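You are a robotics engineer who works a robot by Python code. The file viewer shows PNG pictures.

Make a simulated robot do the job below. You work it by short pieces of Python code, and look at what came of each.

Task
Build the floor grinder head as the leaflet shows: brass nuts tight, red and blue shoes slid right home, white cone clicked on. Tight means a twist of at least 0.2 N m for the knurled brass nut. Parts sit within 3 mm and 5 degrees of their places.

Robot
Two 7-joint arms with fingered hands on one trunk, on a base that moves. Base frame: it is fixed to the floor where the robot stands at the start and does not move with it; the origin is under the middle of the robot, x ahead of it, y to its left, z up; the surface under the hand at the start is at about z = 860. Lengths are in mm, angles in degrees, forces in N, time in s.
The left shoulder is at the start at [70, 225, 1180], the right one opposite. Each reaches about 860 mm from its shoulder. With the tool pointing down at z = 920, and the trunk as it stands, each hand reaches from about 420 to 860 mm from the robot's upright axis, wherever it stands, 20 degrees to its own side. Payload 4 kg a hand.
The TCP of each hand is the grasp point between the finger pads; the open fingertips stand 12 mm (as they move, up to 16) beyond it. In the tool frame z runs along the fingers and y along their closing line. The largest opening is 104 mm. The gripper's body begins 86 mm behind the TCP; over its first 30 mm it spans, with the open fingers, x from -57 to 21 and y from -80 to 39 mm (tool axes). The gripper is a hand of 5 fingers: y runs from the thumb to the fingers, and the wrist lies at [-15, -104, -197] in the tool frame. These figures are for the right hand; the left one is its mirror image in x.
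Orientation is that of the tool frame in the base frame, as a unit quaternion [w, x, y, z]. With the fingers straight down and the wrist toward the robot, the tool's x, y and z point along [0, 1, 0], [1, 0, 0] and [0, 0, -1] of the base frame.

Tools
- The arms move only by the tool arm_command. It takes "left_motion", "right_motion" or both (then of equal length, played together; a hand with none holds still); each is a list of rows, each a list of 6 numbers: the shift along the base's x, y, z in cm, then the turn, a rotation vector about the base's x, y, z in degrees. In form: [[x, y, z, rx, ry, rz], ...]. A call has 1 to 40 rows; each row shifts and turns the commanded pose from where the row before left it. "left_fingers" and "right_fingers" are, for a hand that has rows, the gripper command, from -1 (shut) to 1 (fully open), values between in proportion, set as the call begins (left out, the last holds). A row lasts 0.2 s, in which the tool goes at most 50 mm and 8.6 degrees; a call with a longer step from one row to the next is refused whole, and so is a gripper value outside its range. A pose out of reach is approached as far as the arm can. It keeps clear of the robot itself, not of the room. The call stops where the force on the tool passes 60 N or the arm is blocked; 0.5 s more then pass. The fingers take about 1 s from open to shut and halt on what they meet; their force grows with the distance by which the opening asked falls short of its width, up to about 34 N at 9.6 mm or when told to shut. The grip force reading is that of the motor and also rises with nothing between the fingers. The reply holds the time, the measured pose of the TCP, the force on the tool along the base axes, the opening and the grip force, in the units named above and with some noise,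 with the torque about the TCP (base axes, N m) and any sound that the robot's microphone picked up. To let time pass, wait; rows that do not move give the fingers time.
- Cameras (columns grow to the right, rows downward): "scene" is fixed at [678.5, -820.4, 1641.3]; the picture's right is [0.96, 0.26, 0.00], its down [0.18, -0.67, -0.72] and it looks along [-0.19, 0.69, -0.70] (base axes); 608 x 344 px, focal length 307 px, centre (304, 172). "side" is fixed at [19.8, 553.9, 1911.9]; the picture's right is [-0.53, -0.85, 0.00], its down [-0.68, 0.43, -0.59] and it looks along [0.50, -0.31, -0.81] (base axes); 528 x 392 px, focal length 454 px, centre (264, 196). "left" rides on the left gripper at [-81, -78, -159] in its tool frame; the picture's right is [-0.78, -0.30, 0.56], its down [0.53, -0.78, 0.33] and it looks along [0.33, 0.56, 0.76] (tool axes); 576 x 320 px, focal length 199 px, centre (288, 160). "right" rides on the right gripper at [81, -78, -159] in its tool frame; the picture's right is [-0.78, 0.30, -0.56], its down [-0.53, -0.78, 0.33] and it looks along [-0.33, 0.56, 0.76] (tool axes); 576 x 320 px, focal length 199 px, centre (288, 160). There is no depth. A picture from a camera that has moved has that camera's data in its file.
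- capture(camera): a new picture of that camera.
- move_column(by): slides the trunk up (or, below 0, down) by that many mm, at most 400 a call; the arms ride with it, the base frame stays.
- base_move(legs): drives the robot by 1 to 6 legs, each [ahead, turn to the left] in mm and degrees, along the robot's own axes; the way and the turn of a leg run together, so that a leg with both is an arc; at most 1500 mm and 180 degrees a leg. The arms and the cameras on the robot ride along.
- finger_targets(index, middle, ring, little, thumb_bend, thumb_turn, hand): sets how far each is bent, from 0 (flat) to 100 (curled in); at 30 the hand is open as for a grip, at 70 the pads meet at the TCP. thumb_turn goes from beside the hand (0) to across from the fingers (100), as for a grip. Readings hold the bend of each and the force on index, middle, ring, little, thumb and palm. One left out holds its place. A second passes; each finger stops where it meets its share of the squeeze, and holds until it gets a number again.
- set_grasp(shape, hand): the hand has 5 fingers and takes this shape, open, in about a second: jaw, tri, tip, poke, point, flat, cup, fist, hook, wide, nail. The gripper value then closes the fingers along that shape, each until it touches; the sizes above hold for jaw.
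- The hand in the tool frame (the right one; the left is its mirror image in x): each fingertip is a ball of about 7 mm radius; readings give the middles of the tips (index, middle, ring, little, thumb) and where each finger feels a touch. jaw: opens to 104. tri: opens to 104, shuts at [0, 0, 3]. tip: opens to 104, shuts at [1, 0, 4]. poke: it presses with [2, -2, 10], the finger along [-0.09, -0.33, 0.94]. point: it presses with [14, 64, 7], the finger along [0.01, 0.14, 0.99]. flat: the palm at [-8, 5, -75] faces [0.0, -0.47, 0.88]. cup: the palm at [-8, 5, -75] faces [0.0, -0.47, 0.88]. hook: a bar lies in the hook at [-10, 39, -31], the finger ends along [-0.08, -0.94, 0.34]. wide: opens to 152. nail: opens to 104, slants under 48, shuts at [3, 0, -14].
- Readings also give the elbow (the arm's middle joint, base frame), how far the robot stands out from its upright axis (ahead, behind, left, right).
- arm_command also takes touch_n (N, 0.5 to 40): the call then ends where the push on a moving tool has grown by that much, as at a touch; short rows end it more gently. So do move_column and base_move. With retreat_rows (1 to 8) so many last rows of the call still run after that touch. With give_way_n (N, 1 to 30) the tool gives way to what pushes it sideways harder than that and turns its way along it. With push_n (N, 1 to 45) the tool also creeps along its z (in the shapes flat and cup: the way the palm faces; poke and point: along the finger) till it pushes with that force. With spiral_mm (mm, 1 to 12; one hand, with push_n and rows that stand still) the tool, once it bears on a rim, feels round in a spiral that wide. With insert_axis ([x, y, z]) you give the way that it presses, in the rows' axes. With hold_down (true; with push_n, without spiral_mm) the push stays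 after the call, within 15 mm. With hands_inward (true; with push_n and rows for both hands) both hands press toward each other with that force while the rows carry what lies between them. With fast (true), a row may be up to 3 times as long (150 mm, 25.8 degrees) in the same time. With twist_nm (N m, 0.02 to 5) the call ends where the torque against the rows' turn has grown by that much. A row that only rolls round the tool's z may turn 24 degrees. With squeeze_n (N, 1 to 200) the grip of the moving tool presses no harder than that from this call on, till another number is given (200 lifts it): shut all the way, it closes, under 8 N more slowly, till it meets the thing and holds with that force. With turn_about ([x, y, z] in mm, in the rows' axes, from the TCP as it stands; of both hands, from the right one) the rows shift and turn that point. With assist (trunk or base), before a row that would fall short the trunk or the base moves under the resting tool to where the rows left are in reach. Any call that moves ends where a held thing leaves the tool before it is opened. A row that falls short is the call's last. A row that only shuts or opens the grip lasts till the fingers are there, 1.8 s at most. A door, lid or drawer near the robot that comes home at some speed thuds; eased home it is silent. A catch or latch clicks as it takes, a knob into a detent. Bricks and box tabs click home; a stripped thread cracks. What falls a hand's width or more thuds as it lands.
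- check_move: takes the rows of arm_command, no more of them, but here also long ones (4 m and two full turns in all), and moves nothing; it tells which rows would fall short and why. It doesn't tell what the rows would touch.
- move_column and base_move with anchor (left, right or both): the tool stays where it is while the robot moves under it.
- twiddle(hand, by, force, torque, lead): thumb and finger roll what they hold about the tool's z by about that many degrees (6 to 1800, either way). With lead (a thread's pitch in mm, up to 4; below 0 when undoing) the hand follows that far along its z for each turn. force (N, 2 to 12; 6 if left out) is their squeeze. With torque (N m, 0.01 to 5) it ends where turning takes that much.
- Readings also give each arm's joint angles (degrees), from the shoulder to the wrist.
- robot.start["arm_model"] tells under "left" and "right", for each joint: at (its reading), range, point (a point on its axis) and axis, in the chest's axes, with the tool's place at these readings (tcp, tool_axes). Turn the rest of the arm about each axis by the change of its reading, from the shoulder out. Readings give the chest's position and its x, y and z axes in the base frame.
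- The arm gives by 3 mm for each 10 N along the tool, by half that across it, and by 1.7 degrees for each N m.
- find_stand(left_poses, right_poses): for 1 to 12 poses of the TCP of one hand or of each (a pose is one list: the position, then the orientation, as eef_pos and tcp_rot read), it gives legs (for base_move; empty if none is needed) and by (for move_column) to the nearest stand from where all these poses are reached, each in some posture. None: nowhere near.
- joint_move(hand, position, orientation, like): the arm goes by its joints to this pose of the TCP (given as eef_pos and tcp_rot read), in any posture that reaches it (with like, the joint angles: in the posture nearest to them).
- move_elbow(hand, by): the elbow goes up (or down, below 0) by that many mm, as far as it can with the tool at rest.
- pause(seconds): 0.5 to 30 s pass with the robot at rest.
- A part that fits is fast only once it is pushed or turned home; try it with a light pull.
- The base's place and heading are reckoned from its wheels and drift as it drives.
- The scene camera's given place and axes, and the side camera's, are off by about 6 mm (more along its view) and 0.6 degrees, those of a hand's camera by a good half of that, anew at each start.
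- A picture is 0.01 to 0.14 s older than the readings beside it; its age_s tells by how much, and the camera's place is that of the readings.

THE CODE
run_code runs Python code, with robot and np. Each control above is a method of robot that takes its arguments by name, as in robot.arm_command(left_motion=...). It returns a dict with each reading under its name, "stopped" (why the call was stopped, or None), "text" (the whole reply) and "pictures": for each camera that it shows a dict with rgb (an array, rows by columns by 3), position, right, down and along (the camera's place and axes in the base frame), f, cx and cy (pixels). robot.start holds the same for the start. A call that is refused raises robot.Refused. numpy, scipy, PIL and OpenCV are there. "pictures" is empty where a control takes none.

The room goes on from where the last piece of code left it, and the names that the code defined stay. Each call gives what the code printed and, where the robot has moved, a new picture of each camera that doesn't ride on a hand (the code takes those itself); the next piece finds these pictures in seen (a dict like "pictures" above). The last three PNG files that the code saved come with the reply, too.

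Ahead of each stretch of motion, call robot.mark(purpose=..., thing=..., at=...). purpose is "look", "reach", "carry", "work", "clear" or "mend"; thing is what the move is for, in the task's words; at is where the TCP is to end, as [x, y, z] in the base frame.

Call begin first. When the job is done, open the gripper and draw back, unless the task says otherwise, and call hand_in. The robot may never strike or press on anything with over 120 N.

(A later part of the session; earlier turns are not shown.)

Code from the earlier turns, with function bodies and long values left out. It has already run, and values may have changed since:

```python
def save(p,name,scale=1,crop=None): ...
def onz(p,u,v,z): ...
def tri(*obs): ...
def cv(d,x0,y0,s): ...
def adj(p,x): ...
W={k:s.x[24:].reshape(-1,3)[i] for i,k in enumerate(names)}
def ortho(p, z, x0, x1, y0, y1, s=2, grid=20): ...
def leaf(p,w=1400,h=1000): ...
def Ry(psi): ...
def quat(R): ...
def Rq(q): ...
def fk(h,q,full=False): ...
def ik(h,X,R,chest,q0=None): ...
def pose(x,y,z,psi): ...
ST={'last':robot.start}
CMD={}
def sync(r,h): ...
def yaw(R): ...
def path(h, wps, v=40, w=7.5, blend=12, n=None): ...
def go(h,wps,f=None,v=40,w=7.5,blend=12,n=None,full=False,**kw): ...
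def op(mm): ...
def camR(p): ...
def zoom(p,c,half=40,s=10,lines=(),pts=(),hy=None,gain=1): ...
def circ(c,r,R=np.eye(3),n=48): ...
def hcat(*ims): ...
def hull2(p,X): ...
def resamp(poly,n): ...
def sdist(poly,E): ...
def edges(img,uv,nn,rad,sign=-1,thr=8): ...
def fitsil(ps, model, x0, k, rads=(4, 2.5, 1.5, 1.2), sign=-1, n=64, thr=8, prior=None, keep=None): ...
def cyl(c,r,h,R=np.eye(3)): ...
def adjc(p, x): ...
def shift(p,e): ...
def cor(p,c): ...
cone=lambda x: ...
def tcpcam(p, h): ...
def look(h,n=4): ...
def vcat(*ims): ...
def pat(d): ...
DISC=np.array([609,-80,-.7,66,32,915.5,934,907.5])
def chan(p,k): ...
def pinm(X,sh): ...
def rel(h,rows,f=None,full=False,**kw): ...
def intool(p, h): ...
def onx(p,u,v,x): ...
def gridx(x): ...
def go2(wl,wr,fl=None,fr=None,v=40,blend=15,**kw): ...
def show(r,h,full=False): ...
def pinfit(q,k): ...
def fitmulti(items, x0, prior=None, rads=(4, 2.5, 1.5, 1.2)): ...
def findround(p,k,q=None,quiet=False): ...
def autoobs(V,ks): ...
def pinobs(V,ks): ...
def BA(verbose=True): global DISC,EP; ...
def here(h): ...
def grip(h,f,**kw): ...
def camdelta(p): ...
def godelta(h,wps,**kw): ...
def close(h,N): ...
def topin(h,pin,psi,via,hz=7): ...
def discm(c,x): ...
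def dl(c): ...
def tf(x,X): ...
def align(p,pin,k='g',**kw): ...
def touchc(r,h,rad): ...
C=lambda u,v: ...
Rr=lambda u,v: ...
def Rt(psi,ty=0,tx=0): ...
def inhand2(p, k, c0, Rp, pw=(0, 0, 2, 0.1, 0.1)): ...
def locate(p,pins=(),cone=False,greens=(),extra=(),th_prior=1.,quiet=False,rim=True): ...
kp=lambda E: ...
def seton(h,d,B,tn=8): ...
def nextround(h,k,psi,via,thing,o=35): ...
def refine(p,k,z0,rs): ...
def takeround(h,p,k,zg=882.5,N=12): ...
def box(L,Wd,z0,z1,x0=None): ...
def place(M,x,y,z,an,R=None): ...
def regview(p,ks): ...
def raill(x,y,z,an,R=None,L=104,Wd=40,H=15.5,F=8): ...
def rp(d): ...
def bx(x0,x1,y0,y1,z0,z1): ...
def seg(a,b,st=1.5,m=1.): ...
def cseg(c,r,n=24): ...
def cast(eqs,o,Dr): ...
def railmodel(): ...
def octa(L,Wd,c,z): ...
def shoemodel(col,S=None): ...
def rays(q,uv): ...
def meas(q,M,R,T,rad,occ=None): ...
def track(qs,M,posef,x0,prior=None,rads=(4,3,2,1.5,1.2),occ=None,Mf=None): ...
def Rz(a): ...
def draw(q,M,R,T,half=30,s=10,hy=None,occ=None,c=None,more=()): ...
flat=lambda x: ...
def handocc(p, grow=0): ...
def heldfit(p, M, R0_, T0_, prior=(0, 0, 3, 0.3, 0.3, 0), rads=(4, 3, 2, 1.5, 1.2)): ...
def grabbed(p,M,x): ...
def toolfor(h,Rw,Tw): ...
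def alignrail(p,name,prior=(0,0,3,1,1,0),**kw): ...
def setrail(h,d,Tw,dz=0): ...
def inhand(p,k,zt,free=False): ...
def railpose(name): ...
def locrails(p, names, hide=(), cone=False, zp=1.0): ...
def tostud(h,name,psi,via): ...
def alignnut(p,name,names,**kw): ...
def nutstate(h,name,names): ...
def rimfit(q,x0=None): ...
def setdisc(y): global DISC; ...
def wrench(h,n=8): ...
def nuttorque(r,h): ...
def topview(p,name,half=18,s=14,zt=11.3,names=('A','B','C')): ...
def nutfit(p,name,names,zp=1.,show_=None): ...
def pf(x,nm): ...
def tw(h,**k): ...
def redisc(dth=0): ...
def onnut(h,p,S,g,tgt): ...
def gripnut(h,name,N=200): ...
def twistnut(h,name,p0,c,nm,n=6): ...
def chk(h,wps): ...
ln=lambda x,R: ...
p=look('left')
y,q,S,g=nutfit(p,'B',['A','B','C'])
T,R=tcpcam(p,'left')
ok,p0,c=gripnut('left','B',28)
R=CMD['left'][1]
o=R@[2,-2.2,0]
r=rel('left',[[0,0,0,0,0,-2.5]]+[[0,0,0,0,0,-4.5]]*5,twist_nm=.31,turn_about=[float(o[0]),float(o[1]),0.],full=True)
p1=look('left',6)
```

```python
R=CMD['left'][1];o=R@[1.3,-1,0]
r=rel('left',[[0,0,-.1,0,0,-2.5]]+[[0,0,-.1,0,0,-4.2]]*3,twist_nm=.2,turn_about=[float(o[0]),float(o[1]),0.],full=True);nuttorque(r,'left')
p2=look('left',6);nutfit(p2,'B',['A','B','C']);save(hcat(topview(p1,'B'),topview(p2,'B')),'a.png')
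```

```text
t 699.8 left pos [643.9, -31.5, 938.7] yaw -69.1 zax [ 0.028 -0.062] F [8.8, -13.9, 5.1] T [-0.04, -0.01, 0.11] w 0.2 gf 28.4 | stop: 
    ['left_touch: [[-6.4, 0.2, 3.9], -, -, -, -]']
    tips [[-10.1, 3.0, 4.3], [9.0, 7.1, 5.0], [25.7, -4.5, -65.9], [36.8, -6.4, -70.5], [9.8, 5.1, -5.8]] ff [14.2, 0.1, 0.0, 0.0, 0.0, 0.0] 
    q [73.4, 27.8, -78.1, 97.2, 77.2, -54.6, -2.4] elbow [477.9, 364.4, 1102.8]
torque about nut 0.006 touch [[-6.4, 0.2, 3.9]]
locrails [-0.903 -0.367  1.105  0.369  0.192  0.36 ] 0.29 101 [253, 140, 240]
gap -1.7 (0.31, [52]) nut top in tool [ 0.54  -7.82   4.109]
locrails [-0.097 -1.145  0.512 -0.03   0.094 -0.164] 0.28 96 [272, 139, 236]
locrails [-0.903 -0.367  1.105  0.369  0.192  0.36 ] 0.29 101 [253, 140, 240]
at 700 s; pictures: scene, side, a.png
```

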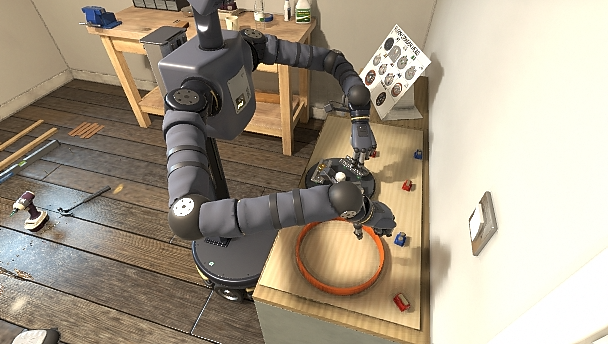

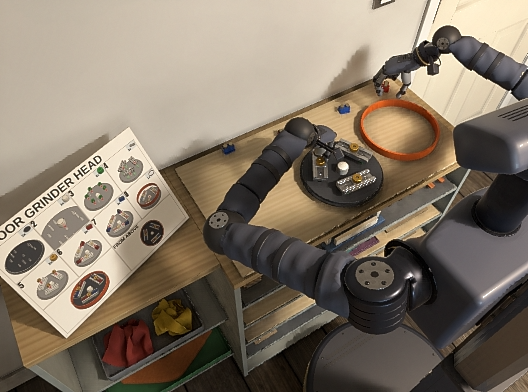

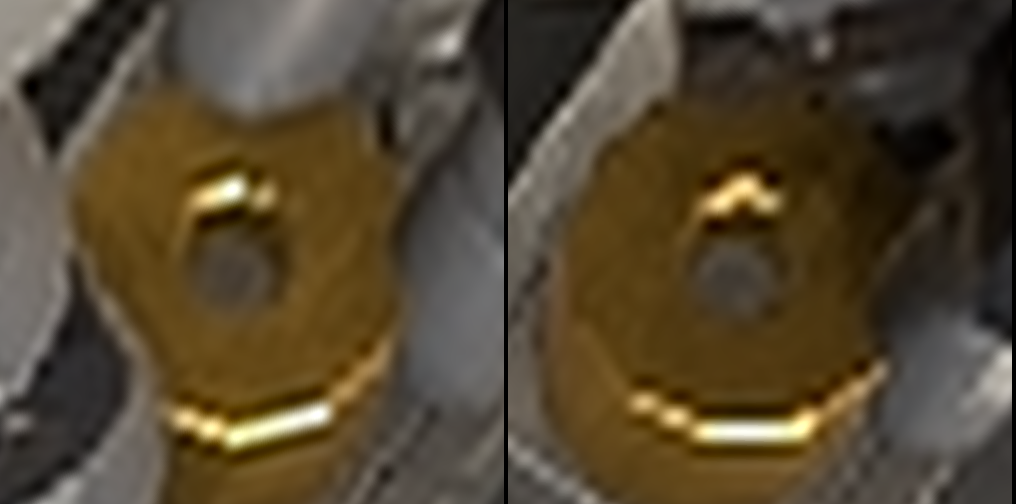

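```python
robot.mark(purpose='mend',thing='brass nut',at=[642.,-24.,935.])
r=rel('left',[[.5,-1,5],[.5,-1,6],[0,0,3]],f=op(12),squeeze_n=12)
redisc(0)
an=-30+DISC[2]+6;Rg=Rt(an,0,-5.5);Xn=W['Ps1']-Ry(an)@[1,-1.5,0]+np.array([0,.5,0])
r=go('left',[((Xn[0],Xn[1],953),Rg),((Xn[0],Xn[1],945),Rg)],f=op(35),v=12,blend=2,full=True)
p=look('left');y,q,S,g=nutfit(p,'B',['A','B','C']);print(camdelta(p))
r=onnut('left',p,S,0,[1.0,-1.0,-.3])
p=look('left');y,q,S,g=nutfit(p,'B',['A','B','C'])
T,R=tcpcam(p,'left');c=R.T@(S+[0,0,11]-T);print(c)
```

```text
t 701.0 left pos [642.3, -27.2, 948.1] yaw -69.1 zax [ 0.023 -0.057] F [-0.1, 1.4, 0.7] T [-0.02, -0.01, -0.01] w 13.7 gf 0.2 | stop: 
(array([604.321, -77.528]), 0.14, [91]) (array([604.507, -77.53 ]), 0.17, [125])
[604.442 -77.529  -5.339]
t 703.0 left pos [644.1, -25.9, 945.3] yaw -29.3 zax [ 0.084 -0.048] F [-0.2, 0.6, 0.1] T [-0.03, 0.0, 0.01] w 35.1 gf 0.1 | stop: 
    tips [[-9.0, 23.9, 3.9], [9.1, 24.8, 4.0], [25.4, -7.0, -54.2], [36.0, -8.0, -62.3], [-0.1, -26.1, 2.9]] ff [0.0, 0.0, 0.1, 0.0, 0.0, 0.1] 
    q [73.1, 25.5, -80.1, 109.6, 41.9, -71.6, 56.0] elbow [479.6, 348.8, 1096.4]
locrails [-1.162 -1.312 -0.975 -0.154  0.011  0.428] 0.3 64 [269, 152, 277]
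gap 0.01 (0.26, [48]) nut top in tool [ 0.434 -3.492 11.145]
[1.139 0.258 0.587]
t 704.4 left pos [642.4, -23.4, 934.3] yaw -29.5 zax [ 0.086 -0.049] F [-0.4, 0.8, 3.1] T [-0.04, -0.05, 0.02] w 35.4 gf 0.1 | stop: 
    ['left_touch: [[-13.2, 24.9, 12.1], [11.7, 22.8, 11.7], -, -, -]']
    tips [[-9.0, 23.9, 3.9], [9.1, 24.8, 4.0], [25.4, -7.0, -54.2], [36.0, -8.0, -62.3], [-0.1, -26.1, 2.9]] ff [1.6, 0.7, 0.2, 0.0, 0.0, 0.1] 
    q [71.7, 25.8, -80.7, 109.8, 40.2, -70.8, 56.3] elbow [477.5, 355.1, 1089.9]
locrails [-0.805 -0.743 -0.772 -0.111  0.059  0.227] 0.31 59 [267, 86, 273]
gap -0.25 (0.27, [56]) nut top in tool [0.698 0.035 0.063]
[ 0.697  0.06  -0.185]
at 704 s; pictures: scene, side
```

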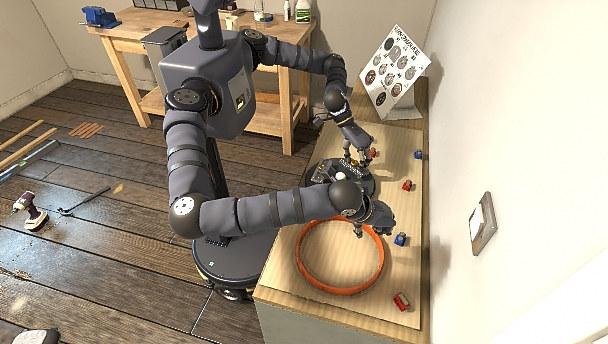

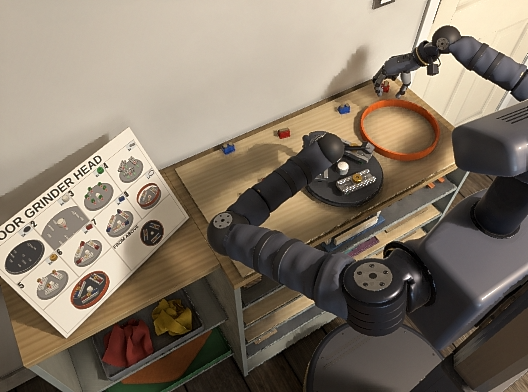

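```python
robot.mark(purpose='work',thing='brass nut',at=[642.,-23.5,935.])
r=rel('left',[[0,0,1.0]])
ok,p0,c=gripnut('left','B',28);print(ok,c);save(zoom(p0,(297,195),36,8,gain=1.3),'b.png')
```

```text
t 704.7 left pos [642.4, -23.4, 934.3] yaw -29.5 zax [ 0.086 -0.049] F [-0.5, -0.3, 0.8] T [-0.04, -0.04, 0.0] w 35.4 gf 0.1 | stop: 
t 705.8 left pos [642.3, -25.9, 935.9] yaw -29.5 zax [ 0.088 -0.048] F [2.9, -0.1, 3.0] T [-0.03, -0.1, -0.03] w 18.7 gf 13.6 | stop: 
    ['left_mean force: [0.64, -0.27, 2.06]', 'left_touch: [[-8.2, 7.7, 6.1], [9.8, 10.0, 8.6], -, -, [2.6, -15.6, 3.9]]']
    tips [[-9.3, 11.2, 4.2], [9.4, 12.6, 4.0], [25.4, -7.0, -54.2], [36.0, -8.0, -62.3], [0.2, -22.8, 2.8]] ff [1.8, 3.0, 0.0, 0.0, 0.4, 0.0] 
    q [71.9, 25.7, -80.6, 109.7, 40.4, -70.8, 56.2] elbow [476.2, 350.5, 1089.6]
t 706.4 left pos [642.5, -25.6, 935.4] yaw -29.5 zax [ 0.085 -0.047] F [0.6, -2.3, 3.1] T [-0.03, -0.04, -0.03] w 14.3 gf 26.2 | stop: 
    ['left_mean force: [0.89, -1.34, 2.08]', 'left_touch: [[-7.7, 7.9, 5.5], [8.5, 7.3, 3.7], -, -, [1.1, -14.6, 2.7]]']
    tips [[-7.7, 9.7, 3.9], [8.8, 11.4, 4.1], [24.6, -6.8, -60.0], [36.4, -8.0, -66.1], [0.5, -20.3, 3.5]] ff [14.2, 12.1, 0.0, 0.0, 18.9, 0.0] 
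    q [71.8, 25.7, -80.6, 109.7, 40.4, -70.8, 56.3] elbow [476.2, 350.5, 1089.6]
locrails [-0.711  0.169  0.365 -0.052  0.064  0.301] 0.29 60 [266, 94, 274]
gap -0.49 (0.25, [47]) nut top in tool [ 1.392 -0.797  0.923]
True [ 1.392 -0.797  0.923]
at 706 s; pictures: scene, side, b.png
```

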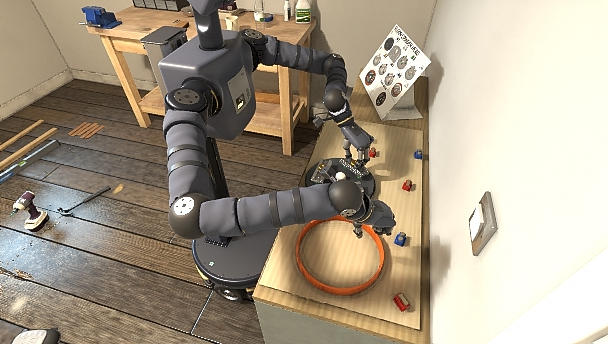

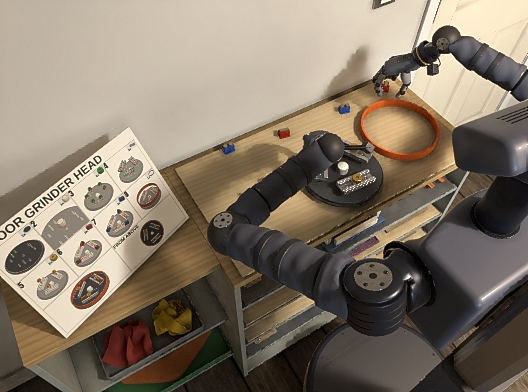

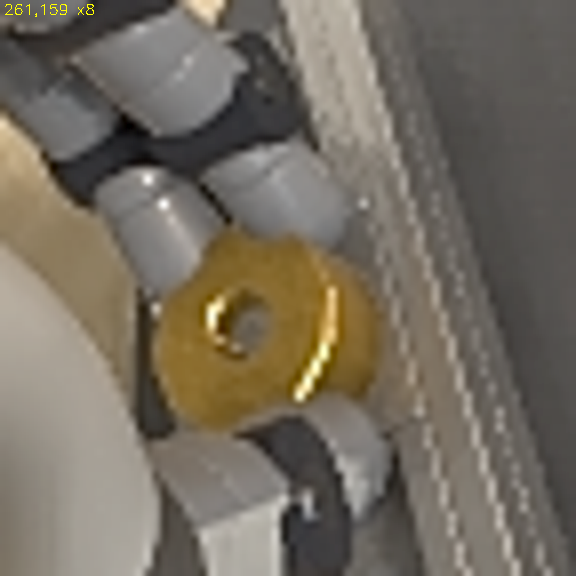

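```python
R=CMD['left'][1];o=R@[1,-1.8,0]
r=rel('left',[[0,0,-.25,0,0,-3]]+[[0,0,-.25,0,0,-5]]*3,twist_nm=.34,turn_about=[float(o[0]),float(o[1]),0.],full=True);nuttorque(r,'left')
p1=look('left',6);nutfit(p1,'B',['A','B','C']);save(hcat(topview(p0,'B'),topview(p1,'B')),'a.png')
```

```text
t 707.7 left pos [643.3, -25.1, 935.9] yaw -47.1 zax [ 0.066 -0.071] F [2.3, -2.8, 3.1] T [0.01, -0.07, 0.26] w 12.2 gf 28.3 | stop: 
    ['left_touch: [[-6.2, 7.8, 5.2], [3.1, 7.4, 6.8], -, -, [-3.7, -15.7, 2.6]]']
    tips [[-6.3, 10.1, 4.0], [6.8, 10.9, 4.8], [25.0, -5.4, -65.9], [37.3, -5.5, -70.7], [-6.6, -19.9, 3.6]] ff [20.8, 24.0, 0.1, 0.0, 30.5, 0.0] 
    q [73.2, 29.2, -80.7, 106.3, 53.9, -58.0, 33.7] elbow [472.0, 371.4, 1102.6]
torque about nut 0.252 touch [[-6.2, 7.8, 5.2], [3.1, 7.4, 6.8], [-3.7, -15.7, 2.6]]
locrails [ 0.061 -0.529 -0.616  0.031 -0.018  0.094] 0.25 97 [318, 126, 237]
gap 13.18 (0.35, [37]) nut top in tool [ -0.327  -0.5   -12.343]
locrails [-0.711  0.169  0.365 -0.052  0.064  0.301] 0.29 60 [266, 94, 274]
locrails [ 0.061 -0.529 -0.616  0.031 -0.018  0.094] 0.25 97 [318, 126, 237]
at 708 s; pictures: scene, side, a.png
```

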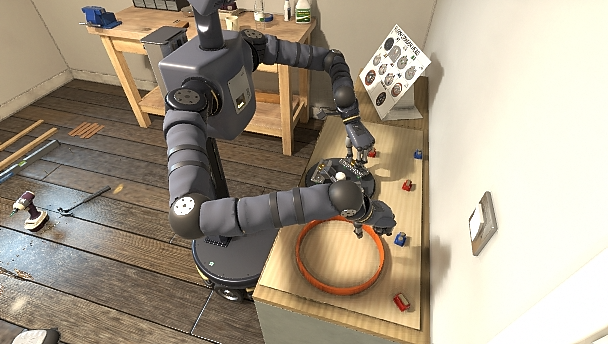

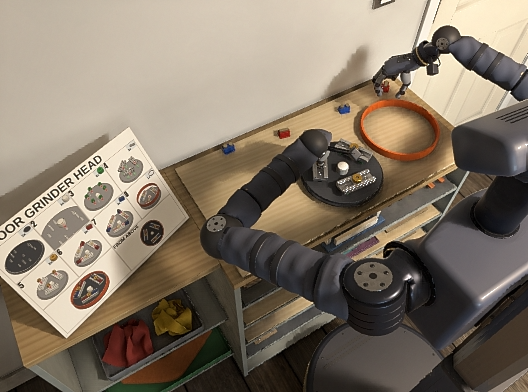

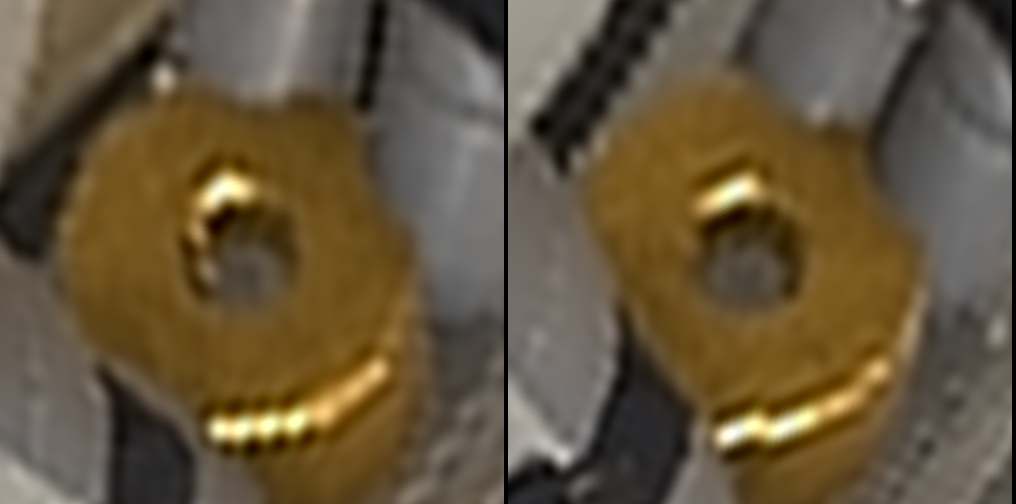

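```python
R=CMD['left'][1];o=R@[-1,-2,0];ex=.35*R[:,0]
r=rel('left',[[ex[0],ex[1],-.15,0,0,-4]]*3,twist_nm=.11,turn_about=[float(o[0]),float(o[1]),0.],full=True);nuttorque(r,'left')
p2=look('left',6);save(hcat(topview(p1,'B'),topview(p2,'B')),'a.png')
```

```text
t 708.9 left pos [635.3, -27.1, 937.8] yaw -59.8 zax [ 0.047 -0.089] F [-11.9, -2.6, 4.9] T [-0.12, -0.01, -0.01] w 8.1 gf 27.9 | stop: 
    ['left_touch: [[-3.1, 4.0, 9.2], [8.2, 10.3, 10.0], -, -, [1.6, -12.7, 2.5]]']
    tips [[-6.6, 3.1, 2.2], [10.8, 12.1, 5.4], [25.3, -3.5, -65.8], [37.1, -4.6, -69.6], [0.0, -13.4, 1.5]] ff [37.4, 31.8, 0.1, 0.0, 21.8, 0.0] 
    q [74.3, 30.3, -81.9, 103.0, 67.1, -51.2, 15.0] elbow [471.9, 376.7, 1107.6]
torque about nut -0.004 touch [[-3.1, 4.0, 9.2], [8.2, 10.3, 10.0], [1.6, -12.7, 2.5]]
locrails [ 0.061 -0.529 -0.616  0.031 -0.018  0.094] 0.25 97 [318, 126, 237]
locrails [-0.198 -0.025 -0.366  0.291 -0.002 -0.007] 0.24 95 [291, 112, 235]
at 709 s; pictures: scene, side, a.png
```

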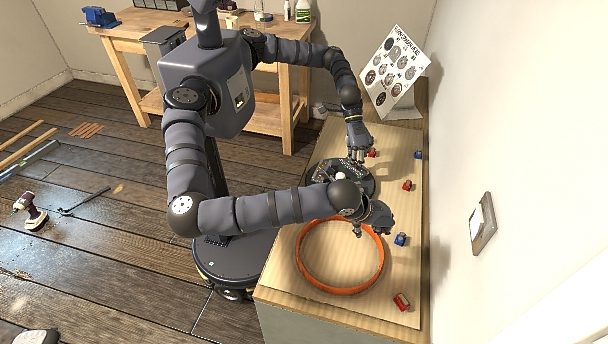

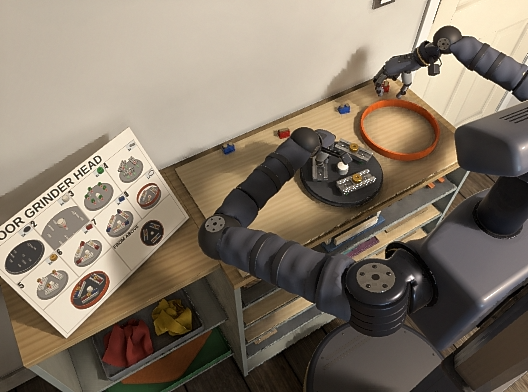

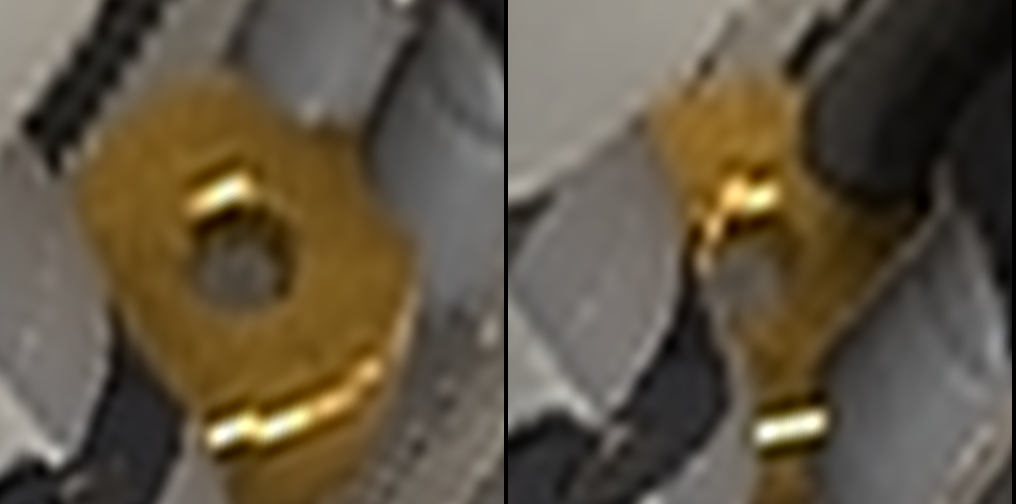

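```python
robot.mark(purpose='mend',thing='brass nut',at=[642.,-24.,936.])
r=grip('left',op(35),squeeze_n=12)
r=robot.pause(seconds=.5);ST['last']=r;sync(r,'left');show(r,'left')
redisc(0)
an=-30+DISC[2]+6;Rg=Rt(an,0,-5.5);Xn=W['Ps1']-Ry(an)@[0,-1.5,0]+np.array([0,.5,0])
r=go('left',[((*here('left')[:2],944),None),((Xn[0],Xn[1],945),Rg),((Xn[0],Xn[1],942),Rg)],v=12,blend=2,full=True)
p=look('left',6);y,q,S,g=nutfit(p,'B',['A','B','C']);save(hcat(topview(p0,'B'),topview(p,'B')),'a.png')
r=onnut('left',p,S,0,[0.3,-1.2,1.0])
p=look('left');y,q,S,g=nutfit(p,'B',['A','B','C'])
T,R=tcpcam(p,'left');c=R.T@(S+[0,0,11]-T);print(c)
```

```text
t 711.7 left pos [632.8, -27.4, 937.5] yaw -59.9 zax [ 0.045 -0.098] F [0.0, 0.0, -0.5] T [-0.01, 0.02, 0.0] w 35.8 gf 0.1 | stop: 
    ['left_mean force: [-0.27, 0.4, 0.29]']
    tips [[-7.7, 25.6, 4.2], [9.1, 24.3, 4.1], [25.1, -7.3, -55.6], [35.1, -7.5, -63.5], [-0.7, -25.8, 2.8]] ff [0.0, 0.1, 0.0, 0.0, 0.0, 0.0] 
    q [74.1, 30.5, -81.7, 103.8, 66.8, -51.4, 15.4] elbow [473.1, 377.5, 1108.4]
t 712.2 left pos [632.8, -27.3, 937.5] yaw -59.9 zax [ 0.045 -0.098] F [0.5, -0.5, -0.3] T [0.0, -0.02, 0.02] w 35.8 gf 0.2 | stop: 
    ['left_mean force: [0.03, 0.07, -0.66]']
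(array([604.428, -76.65 ]), 0.15, [90]) (array([604.718, -77.136]), 0.15, [107])
[604.598 -76.935  -5.339]
t 714.0 left pos [652.6, -21.4, 939.7] yaw -28.9 zax [ 0.079 -0.028] F [-1.2, 0.8, 0.6] T [0.05, 0.06, 0.01] w 36.7 gf 0.0 | stop: 
    ['left_touch: [-, -, -, -, [-1.0, -20.5, 4.4]]']
    tips [[-7.7, 25.6, 4.2], [9.1, 24.3, 4.1], [25.1, -7.3, -55.6], [35.7, -8.3, -61.9], [1.0, -27.5, 2.6]] ff [0.1, 0.0, 0.0, 0.0, 1.8, 0.0] 
    q [72.7, 25.1, -80.5, 107.3, 42.0, -71.2, 54.7] elbow [480.0, 345.7, 1098.6]
locrails [-0.366  0.386 -0.453 -0.036  0.102  0.34 ] 0.3 48 [260, 176, 248]
gap 0.23 (0.25, [51]) nut top in tool [-6.928 -8.41   3.988]
locrails [-0.866 -0.425  0.365 -0.052  0.064  0.301] 0.29 60 [266, 94, 274]
locrails [-0.366  0.386 -0.453 -0.036  0.102  0.34 ] 0.3 48 [260, 176, 248]
t 715.4 left pos [642.8, -24.8, 933.7] yaw -29.0 zax [ 0.076 -0.027] F [-0.3, 0.1, 1.4] T [0.01, -0.06, -0.05] w 36.7 gf 0.1 | stop: 
    ['left_touch: [-, [8.4, 22.2, 12.4], -, -, -]']
    tips [[-7.7, 25.6, 4.2], [9.1, 24.3, 4.1], [25.1, -7.3, -55.6], [36.7, -8.1, -60.9], [-0.8, -24.8, 4.0]] ff [0.0, 0.7, 0.0, 0.1, 0.1, 0.0] 
    q [72.9, 25.1, -81.7, 108.8, 41.1, -71.6, 56.6] elbow [480.2, 346.5, 1099.7]
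locrails [-0.182 -0.684 -0.449 -0.064  0.118  0.245] 0.27 55 [266, 108, 274]
gap -0.28 (0.24, [53]) nut top in tool [ 0.237 -1.314  0.085]
[ 0.24  -1.291 -0.196]
at 715 s; pictures: scene, side, a.png
```

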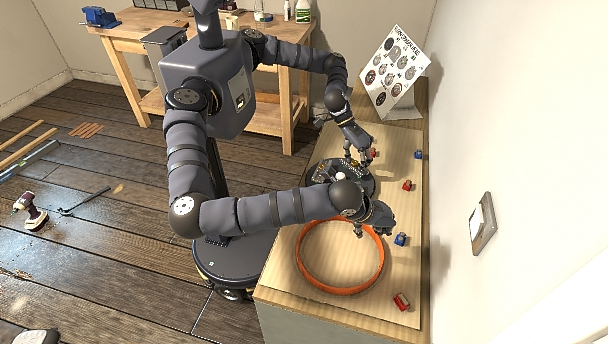

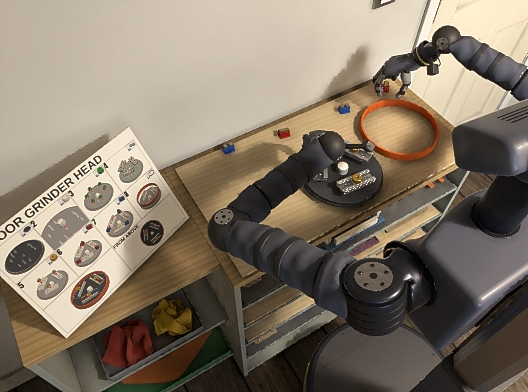

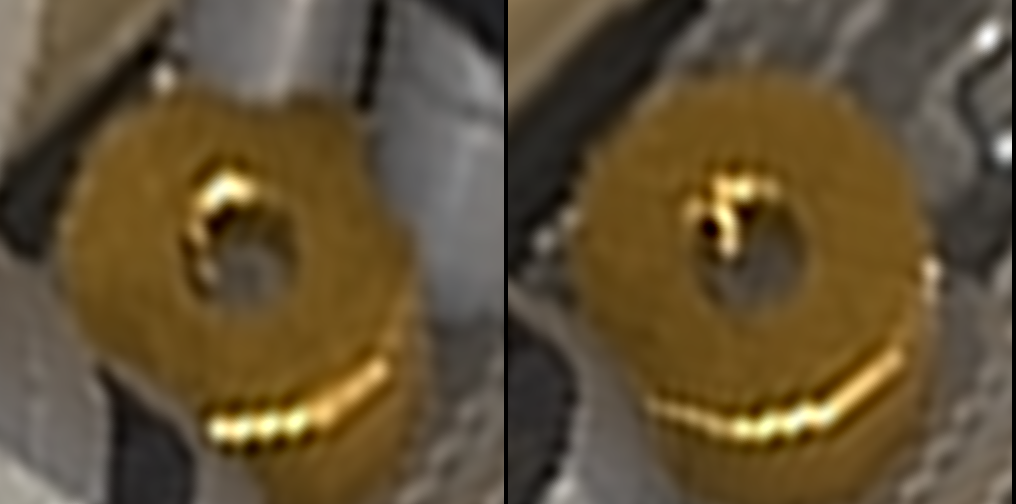

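```python
robot.mark(purpose='work',thing='brass nut',at=[642.,-24.,935.5])
r=rel('left',[[0,0,2.0]])
ok,p0,c=gripnut('left','B',32);print(ok,c)
if ok and c[2]<2.6 and abs(c[0])<2.5:
    R=CMD['left'][1];o=R@[c[0],c[1]-1,0];ex=.14*R[:,0]
    r=rel('left',[[*(3*ex[:2]),-.1,0,0,-3]]+[[*(5*ex[:2]),-.1,0,0,-5]]*4,twist_nm=.3,turn_about=[float(o[0]),float(o[1]),0.],full=True);nuttorque(r,'left')
    p1=look('left',6);nutfit(p1,'B',['A','B','C']);save(hcat(topview(p0,'B'),topview(p1,'B')),'a.png')
```

```text
t 715.8 left pos [643.1, -24.4, 934.7] yaw -28.9 zax [ 0.078 -0.026] F [0.1, -0.6, -0.2] T [0.01, -0.01, 0.03] w 37.5 gf 0.0 | stop: 
t 717.9 left pos [646.7, -19.5, 934.9] yaw -28.6 zax [ 0.083 -0.023] F [3.7, 4.2, 1.5] T [0.04, -0.14, 0.09] w 12.4 gf 29.2 | stop: 
    ['left_mean force: [0.64, 0.66, 0.32]', 'left_touch: [[-8.0, 7.1, 2.6], [0.6, 4.5, 9.8], -, -, [-3.4, -16.5, 2.0]]']
    tips [[-10.1, 10.2, 2.8], [4.6, 8.8, 3.8], [24.7, -6.9, -61.2], [35.9, -6.6, -67.3], [-2.9, -17.6, 1.8]] ff [9.7, 21.2, 0.0, 0.1, 19.4, 0.1] 
    q [73.1, 25.2, -81.5, 108.7, 41.1, -71.9, 56.5] elbow [482.1, 350.3, 1099.3]
t 718.5 left pos [644.8, -24.0, 937.1] yaw -29.0 zax [ 0.081 -0.027] F [1.6, 2.4, 2.5] T [0.01, -0.23, 0.04] w 7.0 gf 32.3 | stop: 
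    ['left_mean force: [2.07, 2.53, 1.58]', 'left_touch: [[-8.8, 5.8, 4.0], [5.8, 5.3, 12.0], -, -, [-0.9, -15.7, 2.2]]']
    tips [[-12.2, 7.7, 3.7], [9.6, 7.6, 3.1], [25.3, -4.7, -64.9], [37.1, -6.4, -68.9], [-0.1, -17.4, 1.8]] ff [13.6, 18.1, 0.0, 0.1, 27.4, 0.0] 
    q [73.1, 25.1, -81.5, 108.9, 41.1, -71.8, 56.7] elbow [480.7, 347.2, 1098.1]
locrails [-1.768 -0.628 -0.288 -0.113  0.061  0.383] 0.29 51 [266, 122, 275]
gap -0.24 (0.37, [38]) nut top in tool [-1.146 -2.329  2.587]
False [-1.146 -2.329  2.587]
at 719 s; pictures: scene, side
```

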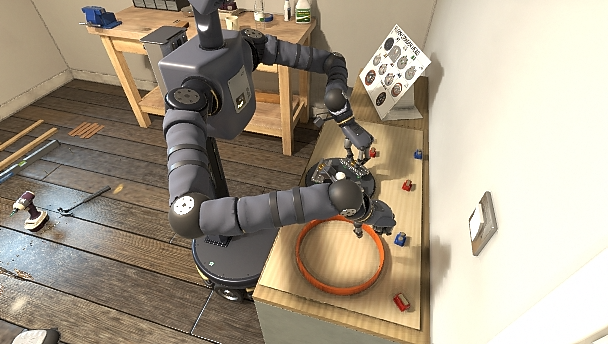

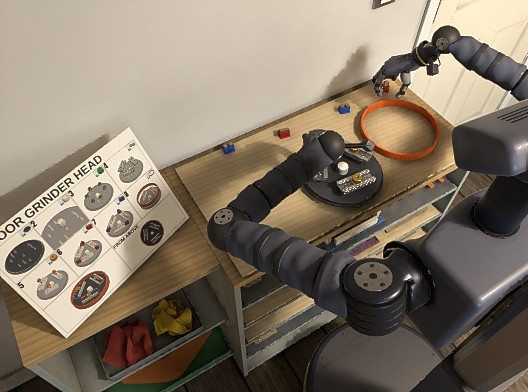

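```python
R=CMD['left'][1];o=R@[c[0],c[1]-.5,0];ex=.1*R[:,0]
r=rel('left',[[*(3*ex[:2]),-.5,0,0,-3]]+[[*(5*ex[:2]),-.2,0,0,-5]]*3,twist_nm=.28,turn_about=[float(o[0]),float(o[1]),0.],full=True);nuttorque(r,'left')
p1=look('left',6);nutfit(p1,'B',['A','B','C']);save(hcat(topview(p0,'B'),topview(p1,'B')),'a.png')
```

```text
t 719.8 left pos [643.9, -22.6, 937.9] yaw -46.9 zax [ 0.081 -0.052] F [3.2, 2.1, 3.4] T [0.01, -0.25, -0.08] w 5.0 gf 31.8 | stop: 
    ['left_touch: [[-9.0, 9.1, 5.8], [5.7, 2.1, 11.0], -, -, [-4.7, -14.8, 2.0]]']
    tips [[-7.8, 8.5, 4.5], [9.6, 3.5, 3.6], [25.3, -3.8, -64.9], [37.1, -4.8, -70.5], [-5.1, -15.5, 2.4]] ff [20.3, 28.5, 0.0, 0.0, 30.7, 0.1] 
    q [74.3, 29.2, -82.4, 106.3, 53.2, -57.7, 34.6] elbow [475.2, 369.7, 1105.2]
torque about nut -0.079 touch [[-9.0, 9.1, 5.8], [5.7, 2.1, 11.0], [-4.7, -14.8, 2.0]]
locrails [-0.214 -1.362 -0.402 -0.149  0.039  0.208] 0.26 97 [318, 133, 231]
gap -0.31 (0.38, [29]) nut top in tool [-2.861 -0.851  2.714]
locrails [-1.768 -0.628 -0.288 -0.113  0.061  0.383] 0.29 51 [266, 122, 275]
locrails [-0.214 -1.362 -0.402 -0.149  0.039  0.208] 0.26 97 [318, 133, 231]
at 720 s; pictures: scene, side, a.png
```

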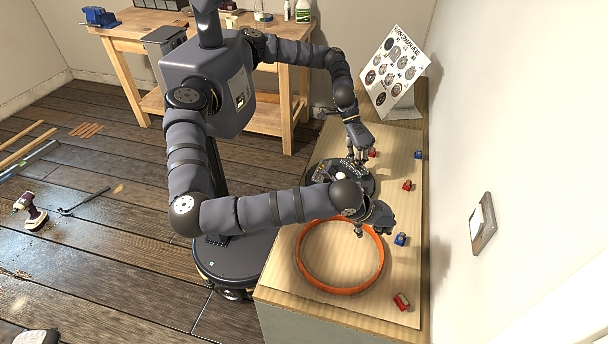

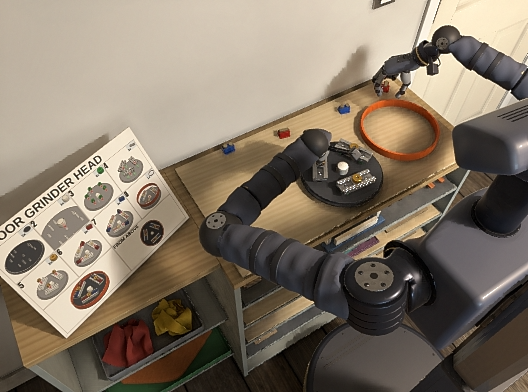

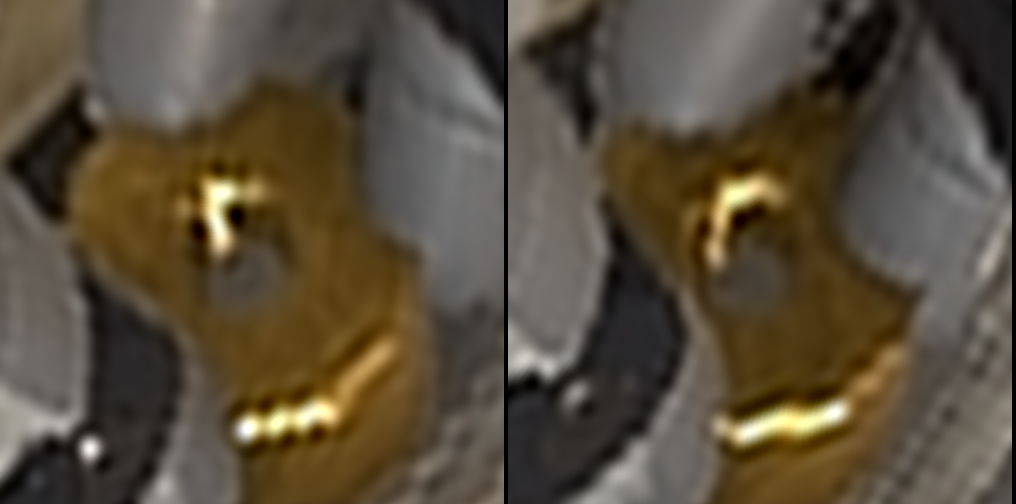

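```python
print([ (j['range']) for j in robot.start['arm_model']['right']['joints']] if 'joints' in robot.start['arm_model']['right'] else robot.start['arm_model']['right'])
sync(ST['last'],'right');Sx=W['Ps1']
for a0,a1 in((152,120),(-28,-58)):
    print(a0);rows,_=path('right',[((690,-200,985),(41+a0)/2),((Sx[0],Sx[1],975),Rt(a0,0,-3.5)),((Sx[0],Sx[1],936),None),((Sx[0],Sx[1],936),Rt(a1,0,-3.5))])
    print(robot.check_move(right_motion=rows)['text'][:700])
```

```text
{'at': [94.75, 34.51, -64.75, 95.76, -115.63, 97.54, -126.35], 'range': [[-66.0, 170.0], [-23.0, 147.0], [-147.0, 147.0], [2.0, 144.0], [-164.0, 164.0], [-115.0, 115.0], [-172.0, 172.0]], 'point': [[69.8, -155.1, 0.1], [69.8, -225.1, 0.1], [151.1, -281.2, 6.8], [350.3, -397.1, 32.0], [406.3, -327.7, 79.7], [488.6, -159.4, 176.4], [521.7, -159.4, 132.5]], 'axis': [[0.0, -1.0, -0.0001], [0.0829, 0.0001, -0.9966], [0.8212, -0.5665, 0.0683], [-0.3159, -0.3516, 0.8813], [0.3904, 0.7984, 0.4585], [-0.6431, 0.5928, -0.4847], [0.6019, 0.0, -0.7986]], 'slides': [False, False, False, False, False, False, False], 'tcp': [593.0, -144.4, -20.9], 'tool_axes': [[0.0001, 1.0, 0.0001], [1.0, -0.0001, 0.0001], [0.0001, 0.0001, -1.0]]}
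152
every row is in reach
right fingertips at the last pose, as now bent (base frame): [[622.0, -5.0, 934.0], [637.0, 3.0, 934.0], [670.0, -20.0, 992.0], [680.0, -16.0, 998.0], [656.0, -47.0, 932.0]]
-28
right hand would fall short: row 11, 12, 13, 14, 15 (row 11: the arm would meet the other arm; short by 30.0 mm and 1.0 degrees; the last pose is in reach with the trunk moved by -100.0 mm; with assist the robot looks for a place from which the rows are in reach)
right fingertips at the last pose, as now bent (base frame): [[664.0, -41.0, 934.0], [650.0, -50.0, 934.0], [616.0, -28.0, 992.0], [606.0, -33.0, 998.0], [629.0, -1.0, 932.0]]
at 720 s; pictures: scene, side
```

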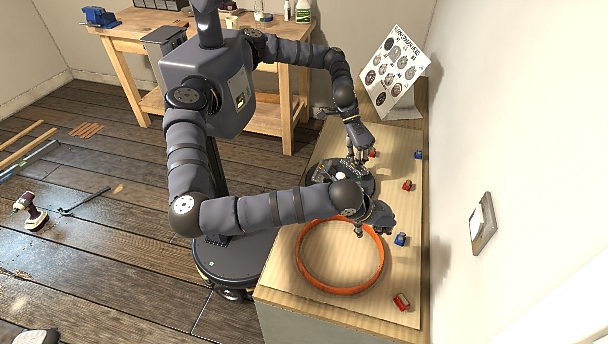

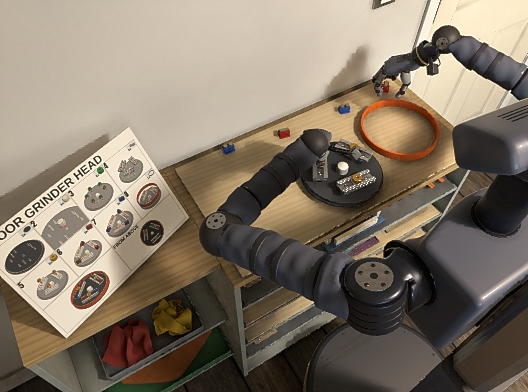

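```python
robot.mark(purpose='clear',thing='brass nut',at=[694.,195.,980.])
r=grip('left',op(36),squeeze_n=12);X=here('left')
r=go('left',[((X[0],X[1],972),None),((694,195,980),-4)],blend=10)
redisc(0);sync(r,'right')
an=150+DISC[2]+6;Rg=Rt(an,0,-3.5);Xn=W['Ps1']-Ry(an)@[-.5,-1.3,0]+np.array([-.5,-1.5,0])
robot.mark(purpose='reach',thing='brass nut',at=[float(Xn[0]),float(Xn[1]),936.])
r=go('right',[((690,-200,985),(41+an)/2),((Xn[0],Xn[1],972),Rg),((Xn[0],Xn[1],947),None)],f=op(36),blend=8,full=True)
p=look('right',6);y,q,S,g=nutfit(p,'B',['A','B','C']);print(camdelta(p))
save(zoom(q,S+[0,0,10],60,7,lines=[circ(S+[0,0,g],12.4),circ(S+[0,0,g+11],12.4)],gain=1.5),'b.png')
```

```text
t 722.1 left pos [643.5, -22.6, 938.0] yaw -47.2 zax [ 0.085 -0.052] F [-3.3, -2.6, 1.5] T [-0.01, 0.07, 0.09] w 34.7 gf 0.1 | stop: 
    ['left_mean force: [-1.19, -0.66, 0.54]', 'left_touch: [-, -, -, -, [2.4, -28.8, 10.8]]']
    tips [[-9.5, 25.0, 4.2], [8.0, 24.6, 4.3], [24.8, -6.9, -56.9], [35.1, -8.4, -61.7], [-3.4, -26.3, 4.6]] ff [0.0, 0.0, 0.1, 0.1, 4.0, 0.0] 
    q [74.4, 29.3, -82.4, 106.5, 53.0, -57.7, 34.6] elbow [475.2, 369.7, 1105.2]
t 724.4 left pos [697.3, 194.7, 978.6] yaw -3.3 zax [-0.015 -0.017] F [-0.2, 0.6, -0.4] T [-0.02, 0.04, -0.03] w 36.9 gf 0.1 | stop: 
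(array([604.306, -76.601]), 0.18, [92]) (array([604.573, -76.979]), 0.16, [144])
[604.496 -76.869  -5.339]
t 728.1 right pos [639.7, -24.8, 946.8] yaw 150.8 zax [-0.057  0.029] F [-0.1, -1.1, -0.7] T [-0.01, 0.02, 0.01] w 36.0 gf 0.1 | stop: 
    tips [[8.2, 25.1, 4.2], [-9.1, 24.5, 4.2], [-25.3, -7.7, -56.1], [-35.5, -8.1, -60.5], [0.3, -25.4, 3.3]] ff [0.1, 0.0, 0.0, 0.0, 0.0, 0.1] 
    q [78.5, 10.4, -75.9, 55.3, 113.6, -104.0, -101.5] elbow [508.7, -264.4, 1126.0]
locrails [-0.75   0.51  -0.266  0.021 -0.041  0.781] 0.36 75 [278, 136, 268]
gap 0.82 (0.2, [49]) nut top in tool [-1.4   -1.247 11.288]
[-0.383 -1.898  0.453]
at 728 s; pictures: scene, side, b.png
```

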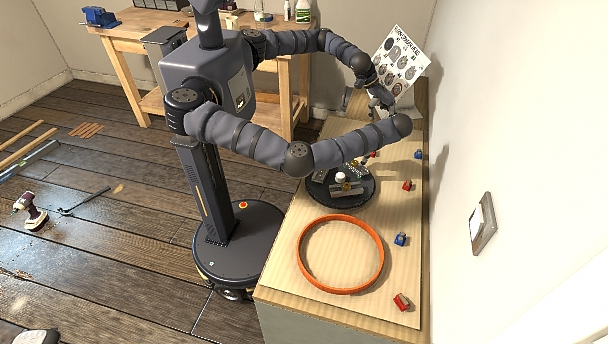

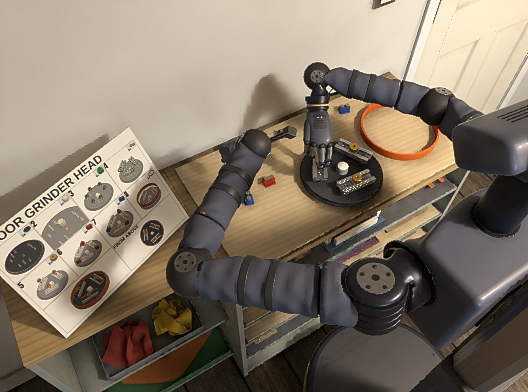

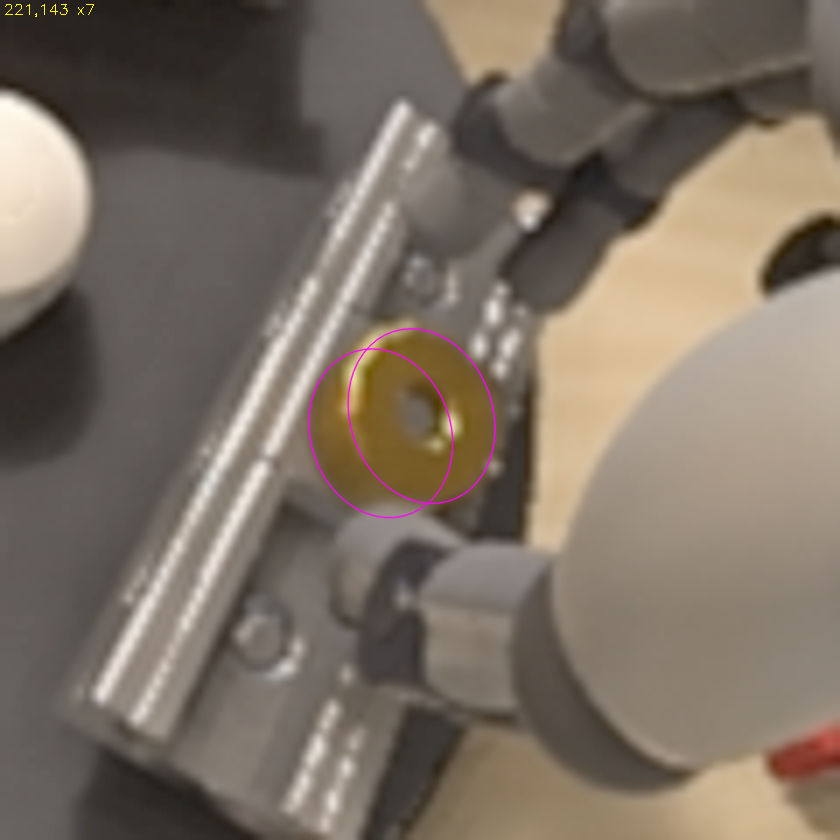

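```python
robot.mark(purpose='work',thing='brass nut',at=[640.,-24.,935.7])
r=onnut('right',p,S,g,[-.6,-1.2,.2])
p=look('right');y,q,S,g=nutfit(p,'B',['A','B','C'])
T,R=tcpcam(p,'right');c=R.T@(S+[0,0,11.9]-T);print(c)
if abs(c[0]+.6)<1.6 and abs(c[1]+1.3)<2.5 and -.5<c[2]<1.2:
    ok,p0,c=gripnut('right','B');print(ok,c)
```

```text
t 729.4 right pos [639.6, -23.0, 934.0] yaw 150.7 zax [-0.057  0.029] F [0.3, 0.6, 0.1] T [0.03, 0.02, 0.03] w 36.0 gf 0.1 | stop: 
    tips [[8.2, 25.1, 4.2], [-9.1, 24.5, 4.2], [-25.3, -7.7, -56.1], [-35.5, -8.1, -60.5], [0.3, -25.4, 3.3]] ff [0.0, 0.0, 0.0, 0.0, 0.0, 0.0] 
    q [77.6, 10.1, -76.0, 54.5, 112.8, -103.5, -102.4] elbow [509.1, -262.8, 1117.1]
locrails [-1.268  1.294 -0.873  0.067 -0.073  0.827] 0.36 71 [254, 105, 267]
gap 0.73 (0.28, [55]) nut top in tool [-0.692 -0.43   1.389]
[-0.691 -0.42   1.221]
at 729 s; pictures: scene, side
```

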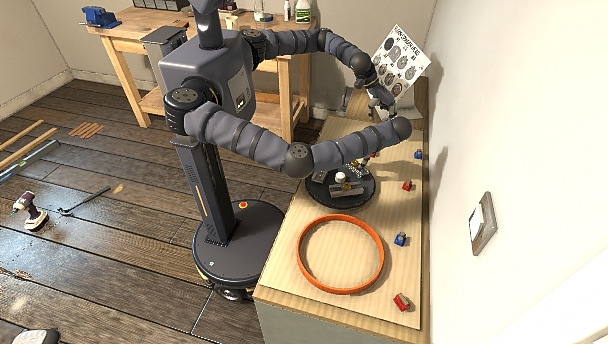

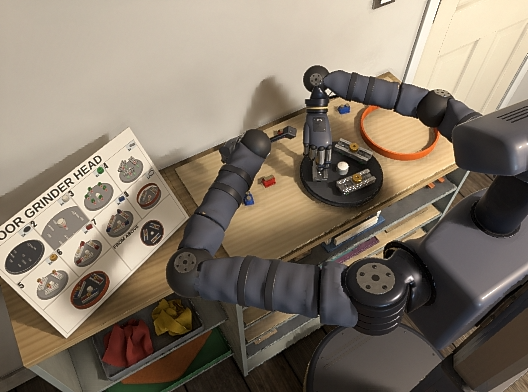

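```python
r=rel('right',[[0,0,-.7]])
ok,p0,c=gripnut('right','B');print(ok,c)
if ok and c[2]<1.8:
    R=CMD['right'][1];o=R@[-.5,-1.5,0];ex=.07*Ry(135)[:,0]
    r=rel('right',[[*(2.5*ex[:2]),0,0,0,-2.5]]+[[*(5*ex[:2]),0,0,0,-5]]*6,twist_nm=.3,turn_about=[float(o[0]),float(o[1]),0.],full=True);nuttorque(r,'right')
    p1=look('right',8);nutfit(p1,'B',['A','B','C']);save(hcat(topview(p0,'B'),topview(p1,'B')),'a.png')
```

```text
t 729.8 right pos [639.0, -22.6, 936.4] yaw 150.8 zax [-0.057  0.029] F [0.3, -0.7, 0.3] T [-0.02, 0.01, 0.01] w 36.0 gf 0.0 | stop: 
t 731.5 right pos [638.5, -25.9, 934.9] yaw 150.9 zax [-0.057  0.027] F [-1.5, -5.5, 1.2] T [-0.02, 0.03, 0.15] w 15.8 gf 34.0 | stop: 
    ['right_mean force: [-0.72, -0.68, 0.58]', 'right_touch: [[2.7, 10.0, 5.5], [-10.8, 11.0, 2.1], -, -, [-2.8, -12.0, 1.7]]']
    tips [[3.9, 12.9, 4.0], [-12.9, 13.4, 3.5], [-25.1, -8.0, -59.4], [-37.4, -7.5, -64.4], [-1.7, -17.0, 1.6]] ff [24.2, 11.8, 0.0, 0.0, 30.8, 0.1] 
    q [77.5, 10.4, -76.1, 55.0, 112.7, -103.7, -102.3] elbow [508.0, -264.4, 1116.3]
t 732.1 right pos [641.9, -22.8, 936.3] yaw 150.7 zax [-0.058  0.031] F [3.9, -1.1, 1.1] T [0.15, 0.04, -0.06] w 12.3 gf 33.7 | stop: 
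    ['right_mean force: [1.56, -2.71, 1.68]', 'right_touch: [[8.1, 10.6, 3.9], [-8.9, 8.3, 9.1], -, -, [2.7, -10.9, 1.1]]']
    tips [[8.9, 10.6, 3.8], [-12.5, 11.6, 1.7], [-24.8, -7.2, -63.9], [-38.1, -6.4, -68.7], [1.9, -13.0, 0.9]] ff [18.1, 18.3, 0.0, 0.0, 29.2, 0.0] 
    q [77.6, 10.1, -76.0, 54.5, 112.8, -103.5, -102.3] elbow [508.0, -264.1, 1121.1]
locrails [-0.454  1.563  0.371  0.001 -0.012  0.776] 0.37 70 [258, 98, 270]
gap 0.54 (0.53, [37]) nut top in tool [-1.098  0.116  0.785]
False [-1.098  0.116  0.785]
at 732 s; pictures: scene, side
```

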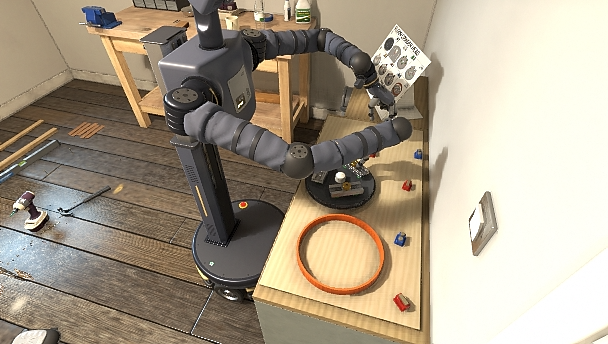

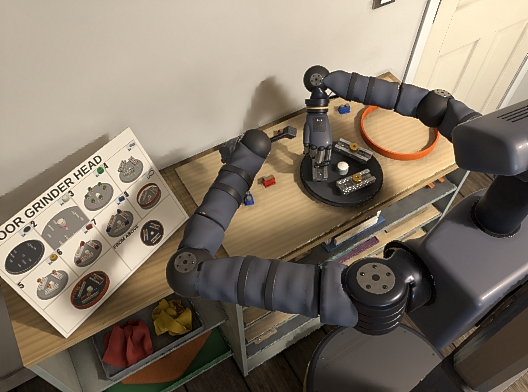

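```python
R=CMD['right'][1];o=R@[-1,-.5,0];ex=.08*Ry(135)[:,0]
r=rel('right',[[*(2.5*ex[:2]),-.6,0,0,-2.5]]+[[*(5*ex[:2]),-.1,0,0,-5]]*7,twist_nm=.33,turn_about=[float(o[0]),float(o[1]),0.],full=True);nuttorque(r,'right')
p1=look('right',8);nutfit(p1,'B',['A','B','C']);save(hcat(topview(p0,'B'),topview(p1,'B')),'a.png')
```

```text
t 734.2 right pos [638.4, -27.3, 935.9] yaw 113.3 zax [-0.027  0.05 ] F [-1.8, -4.9, 7.4] T [-0.47, 0.35, 0.01] w 5.5 gf 34.5 | stop: 
    ['right_touch: [[8.1, 3.7, 4.8], [-9.8, 13.3, 5.2], -, -, [-9.0, -8.2, 0.5]]']
    tips [[10.7, 3.5, 4.0], [-9.6, 14.2, 4.7], [-25.0, -3.9, -64.6], [-37.3, -4.8, -70.7], [-10.0, -9.1, -0.2]] ff [13.3, 18.2, 0.1, 0.0, 29.3, 0.0] 
    q [73.1, 25.2, -73.6, 77.5, 109.7, -78.0, -66.2] elbow [481.9, -345.7, 1102.8]
torque about nut 0.012 touch [[8.1, 3.7, 4.8], [-9.8, 13.3, 5.2], [-9.0, -8.2, 0.5]]
locrails [ 0.94   3.745 -0.043 -0.212 -0.381  0.993] 0.35 49 [253, 101, 194]
gap 0.37 (0.22, [29]) nut top in tool [-1.337  6.987  3.393]
locrails [-0.454  1.563  0.371  0.001 -0.012  0.776] 0.37 70 [258, 98, 270]
locrails [ 0.94   3.745 -0.043 -0.212 -0.381  0.993] 0.35 49 [253, 101, 194]
at 735 s; pictures: scene, side, a.png
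```

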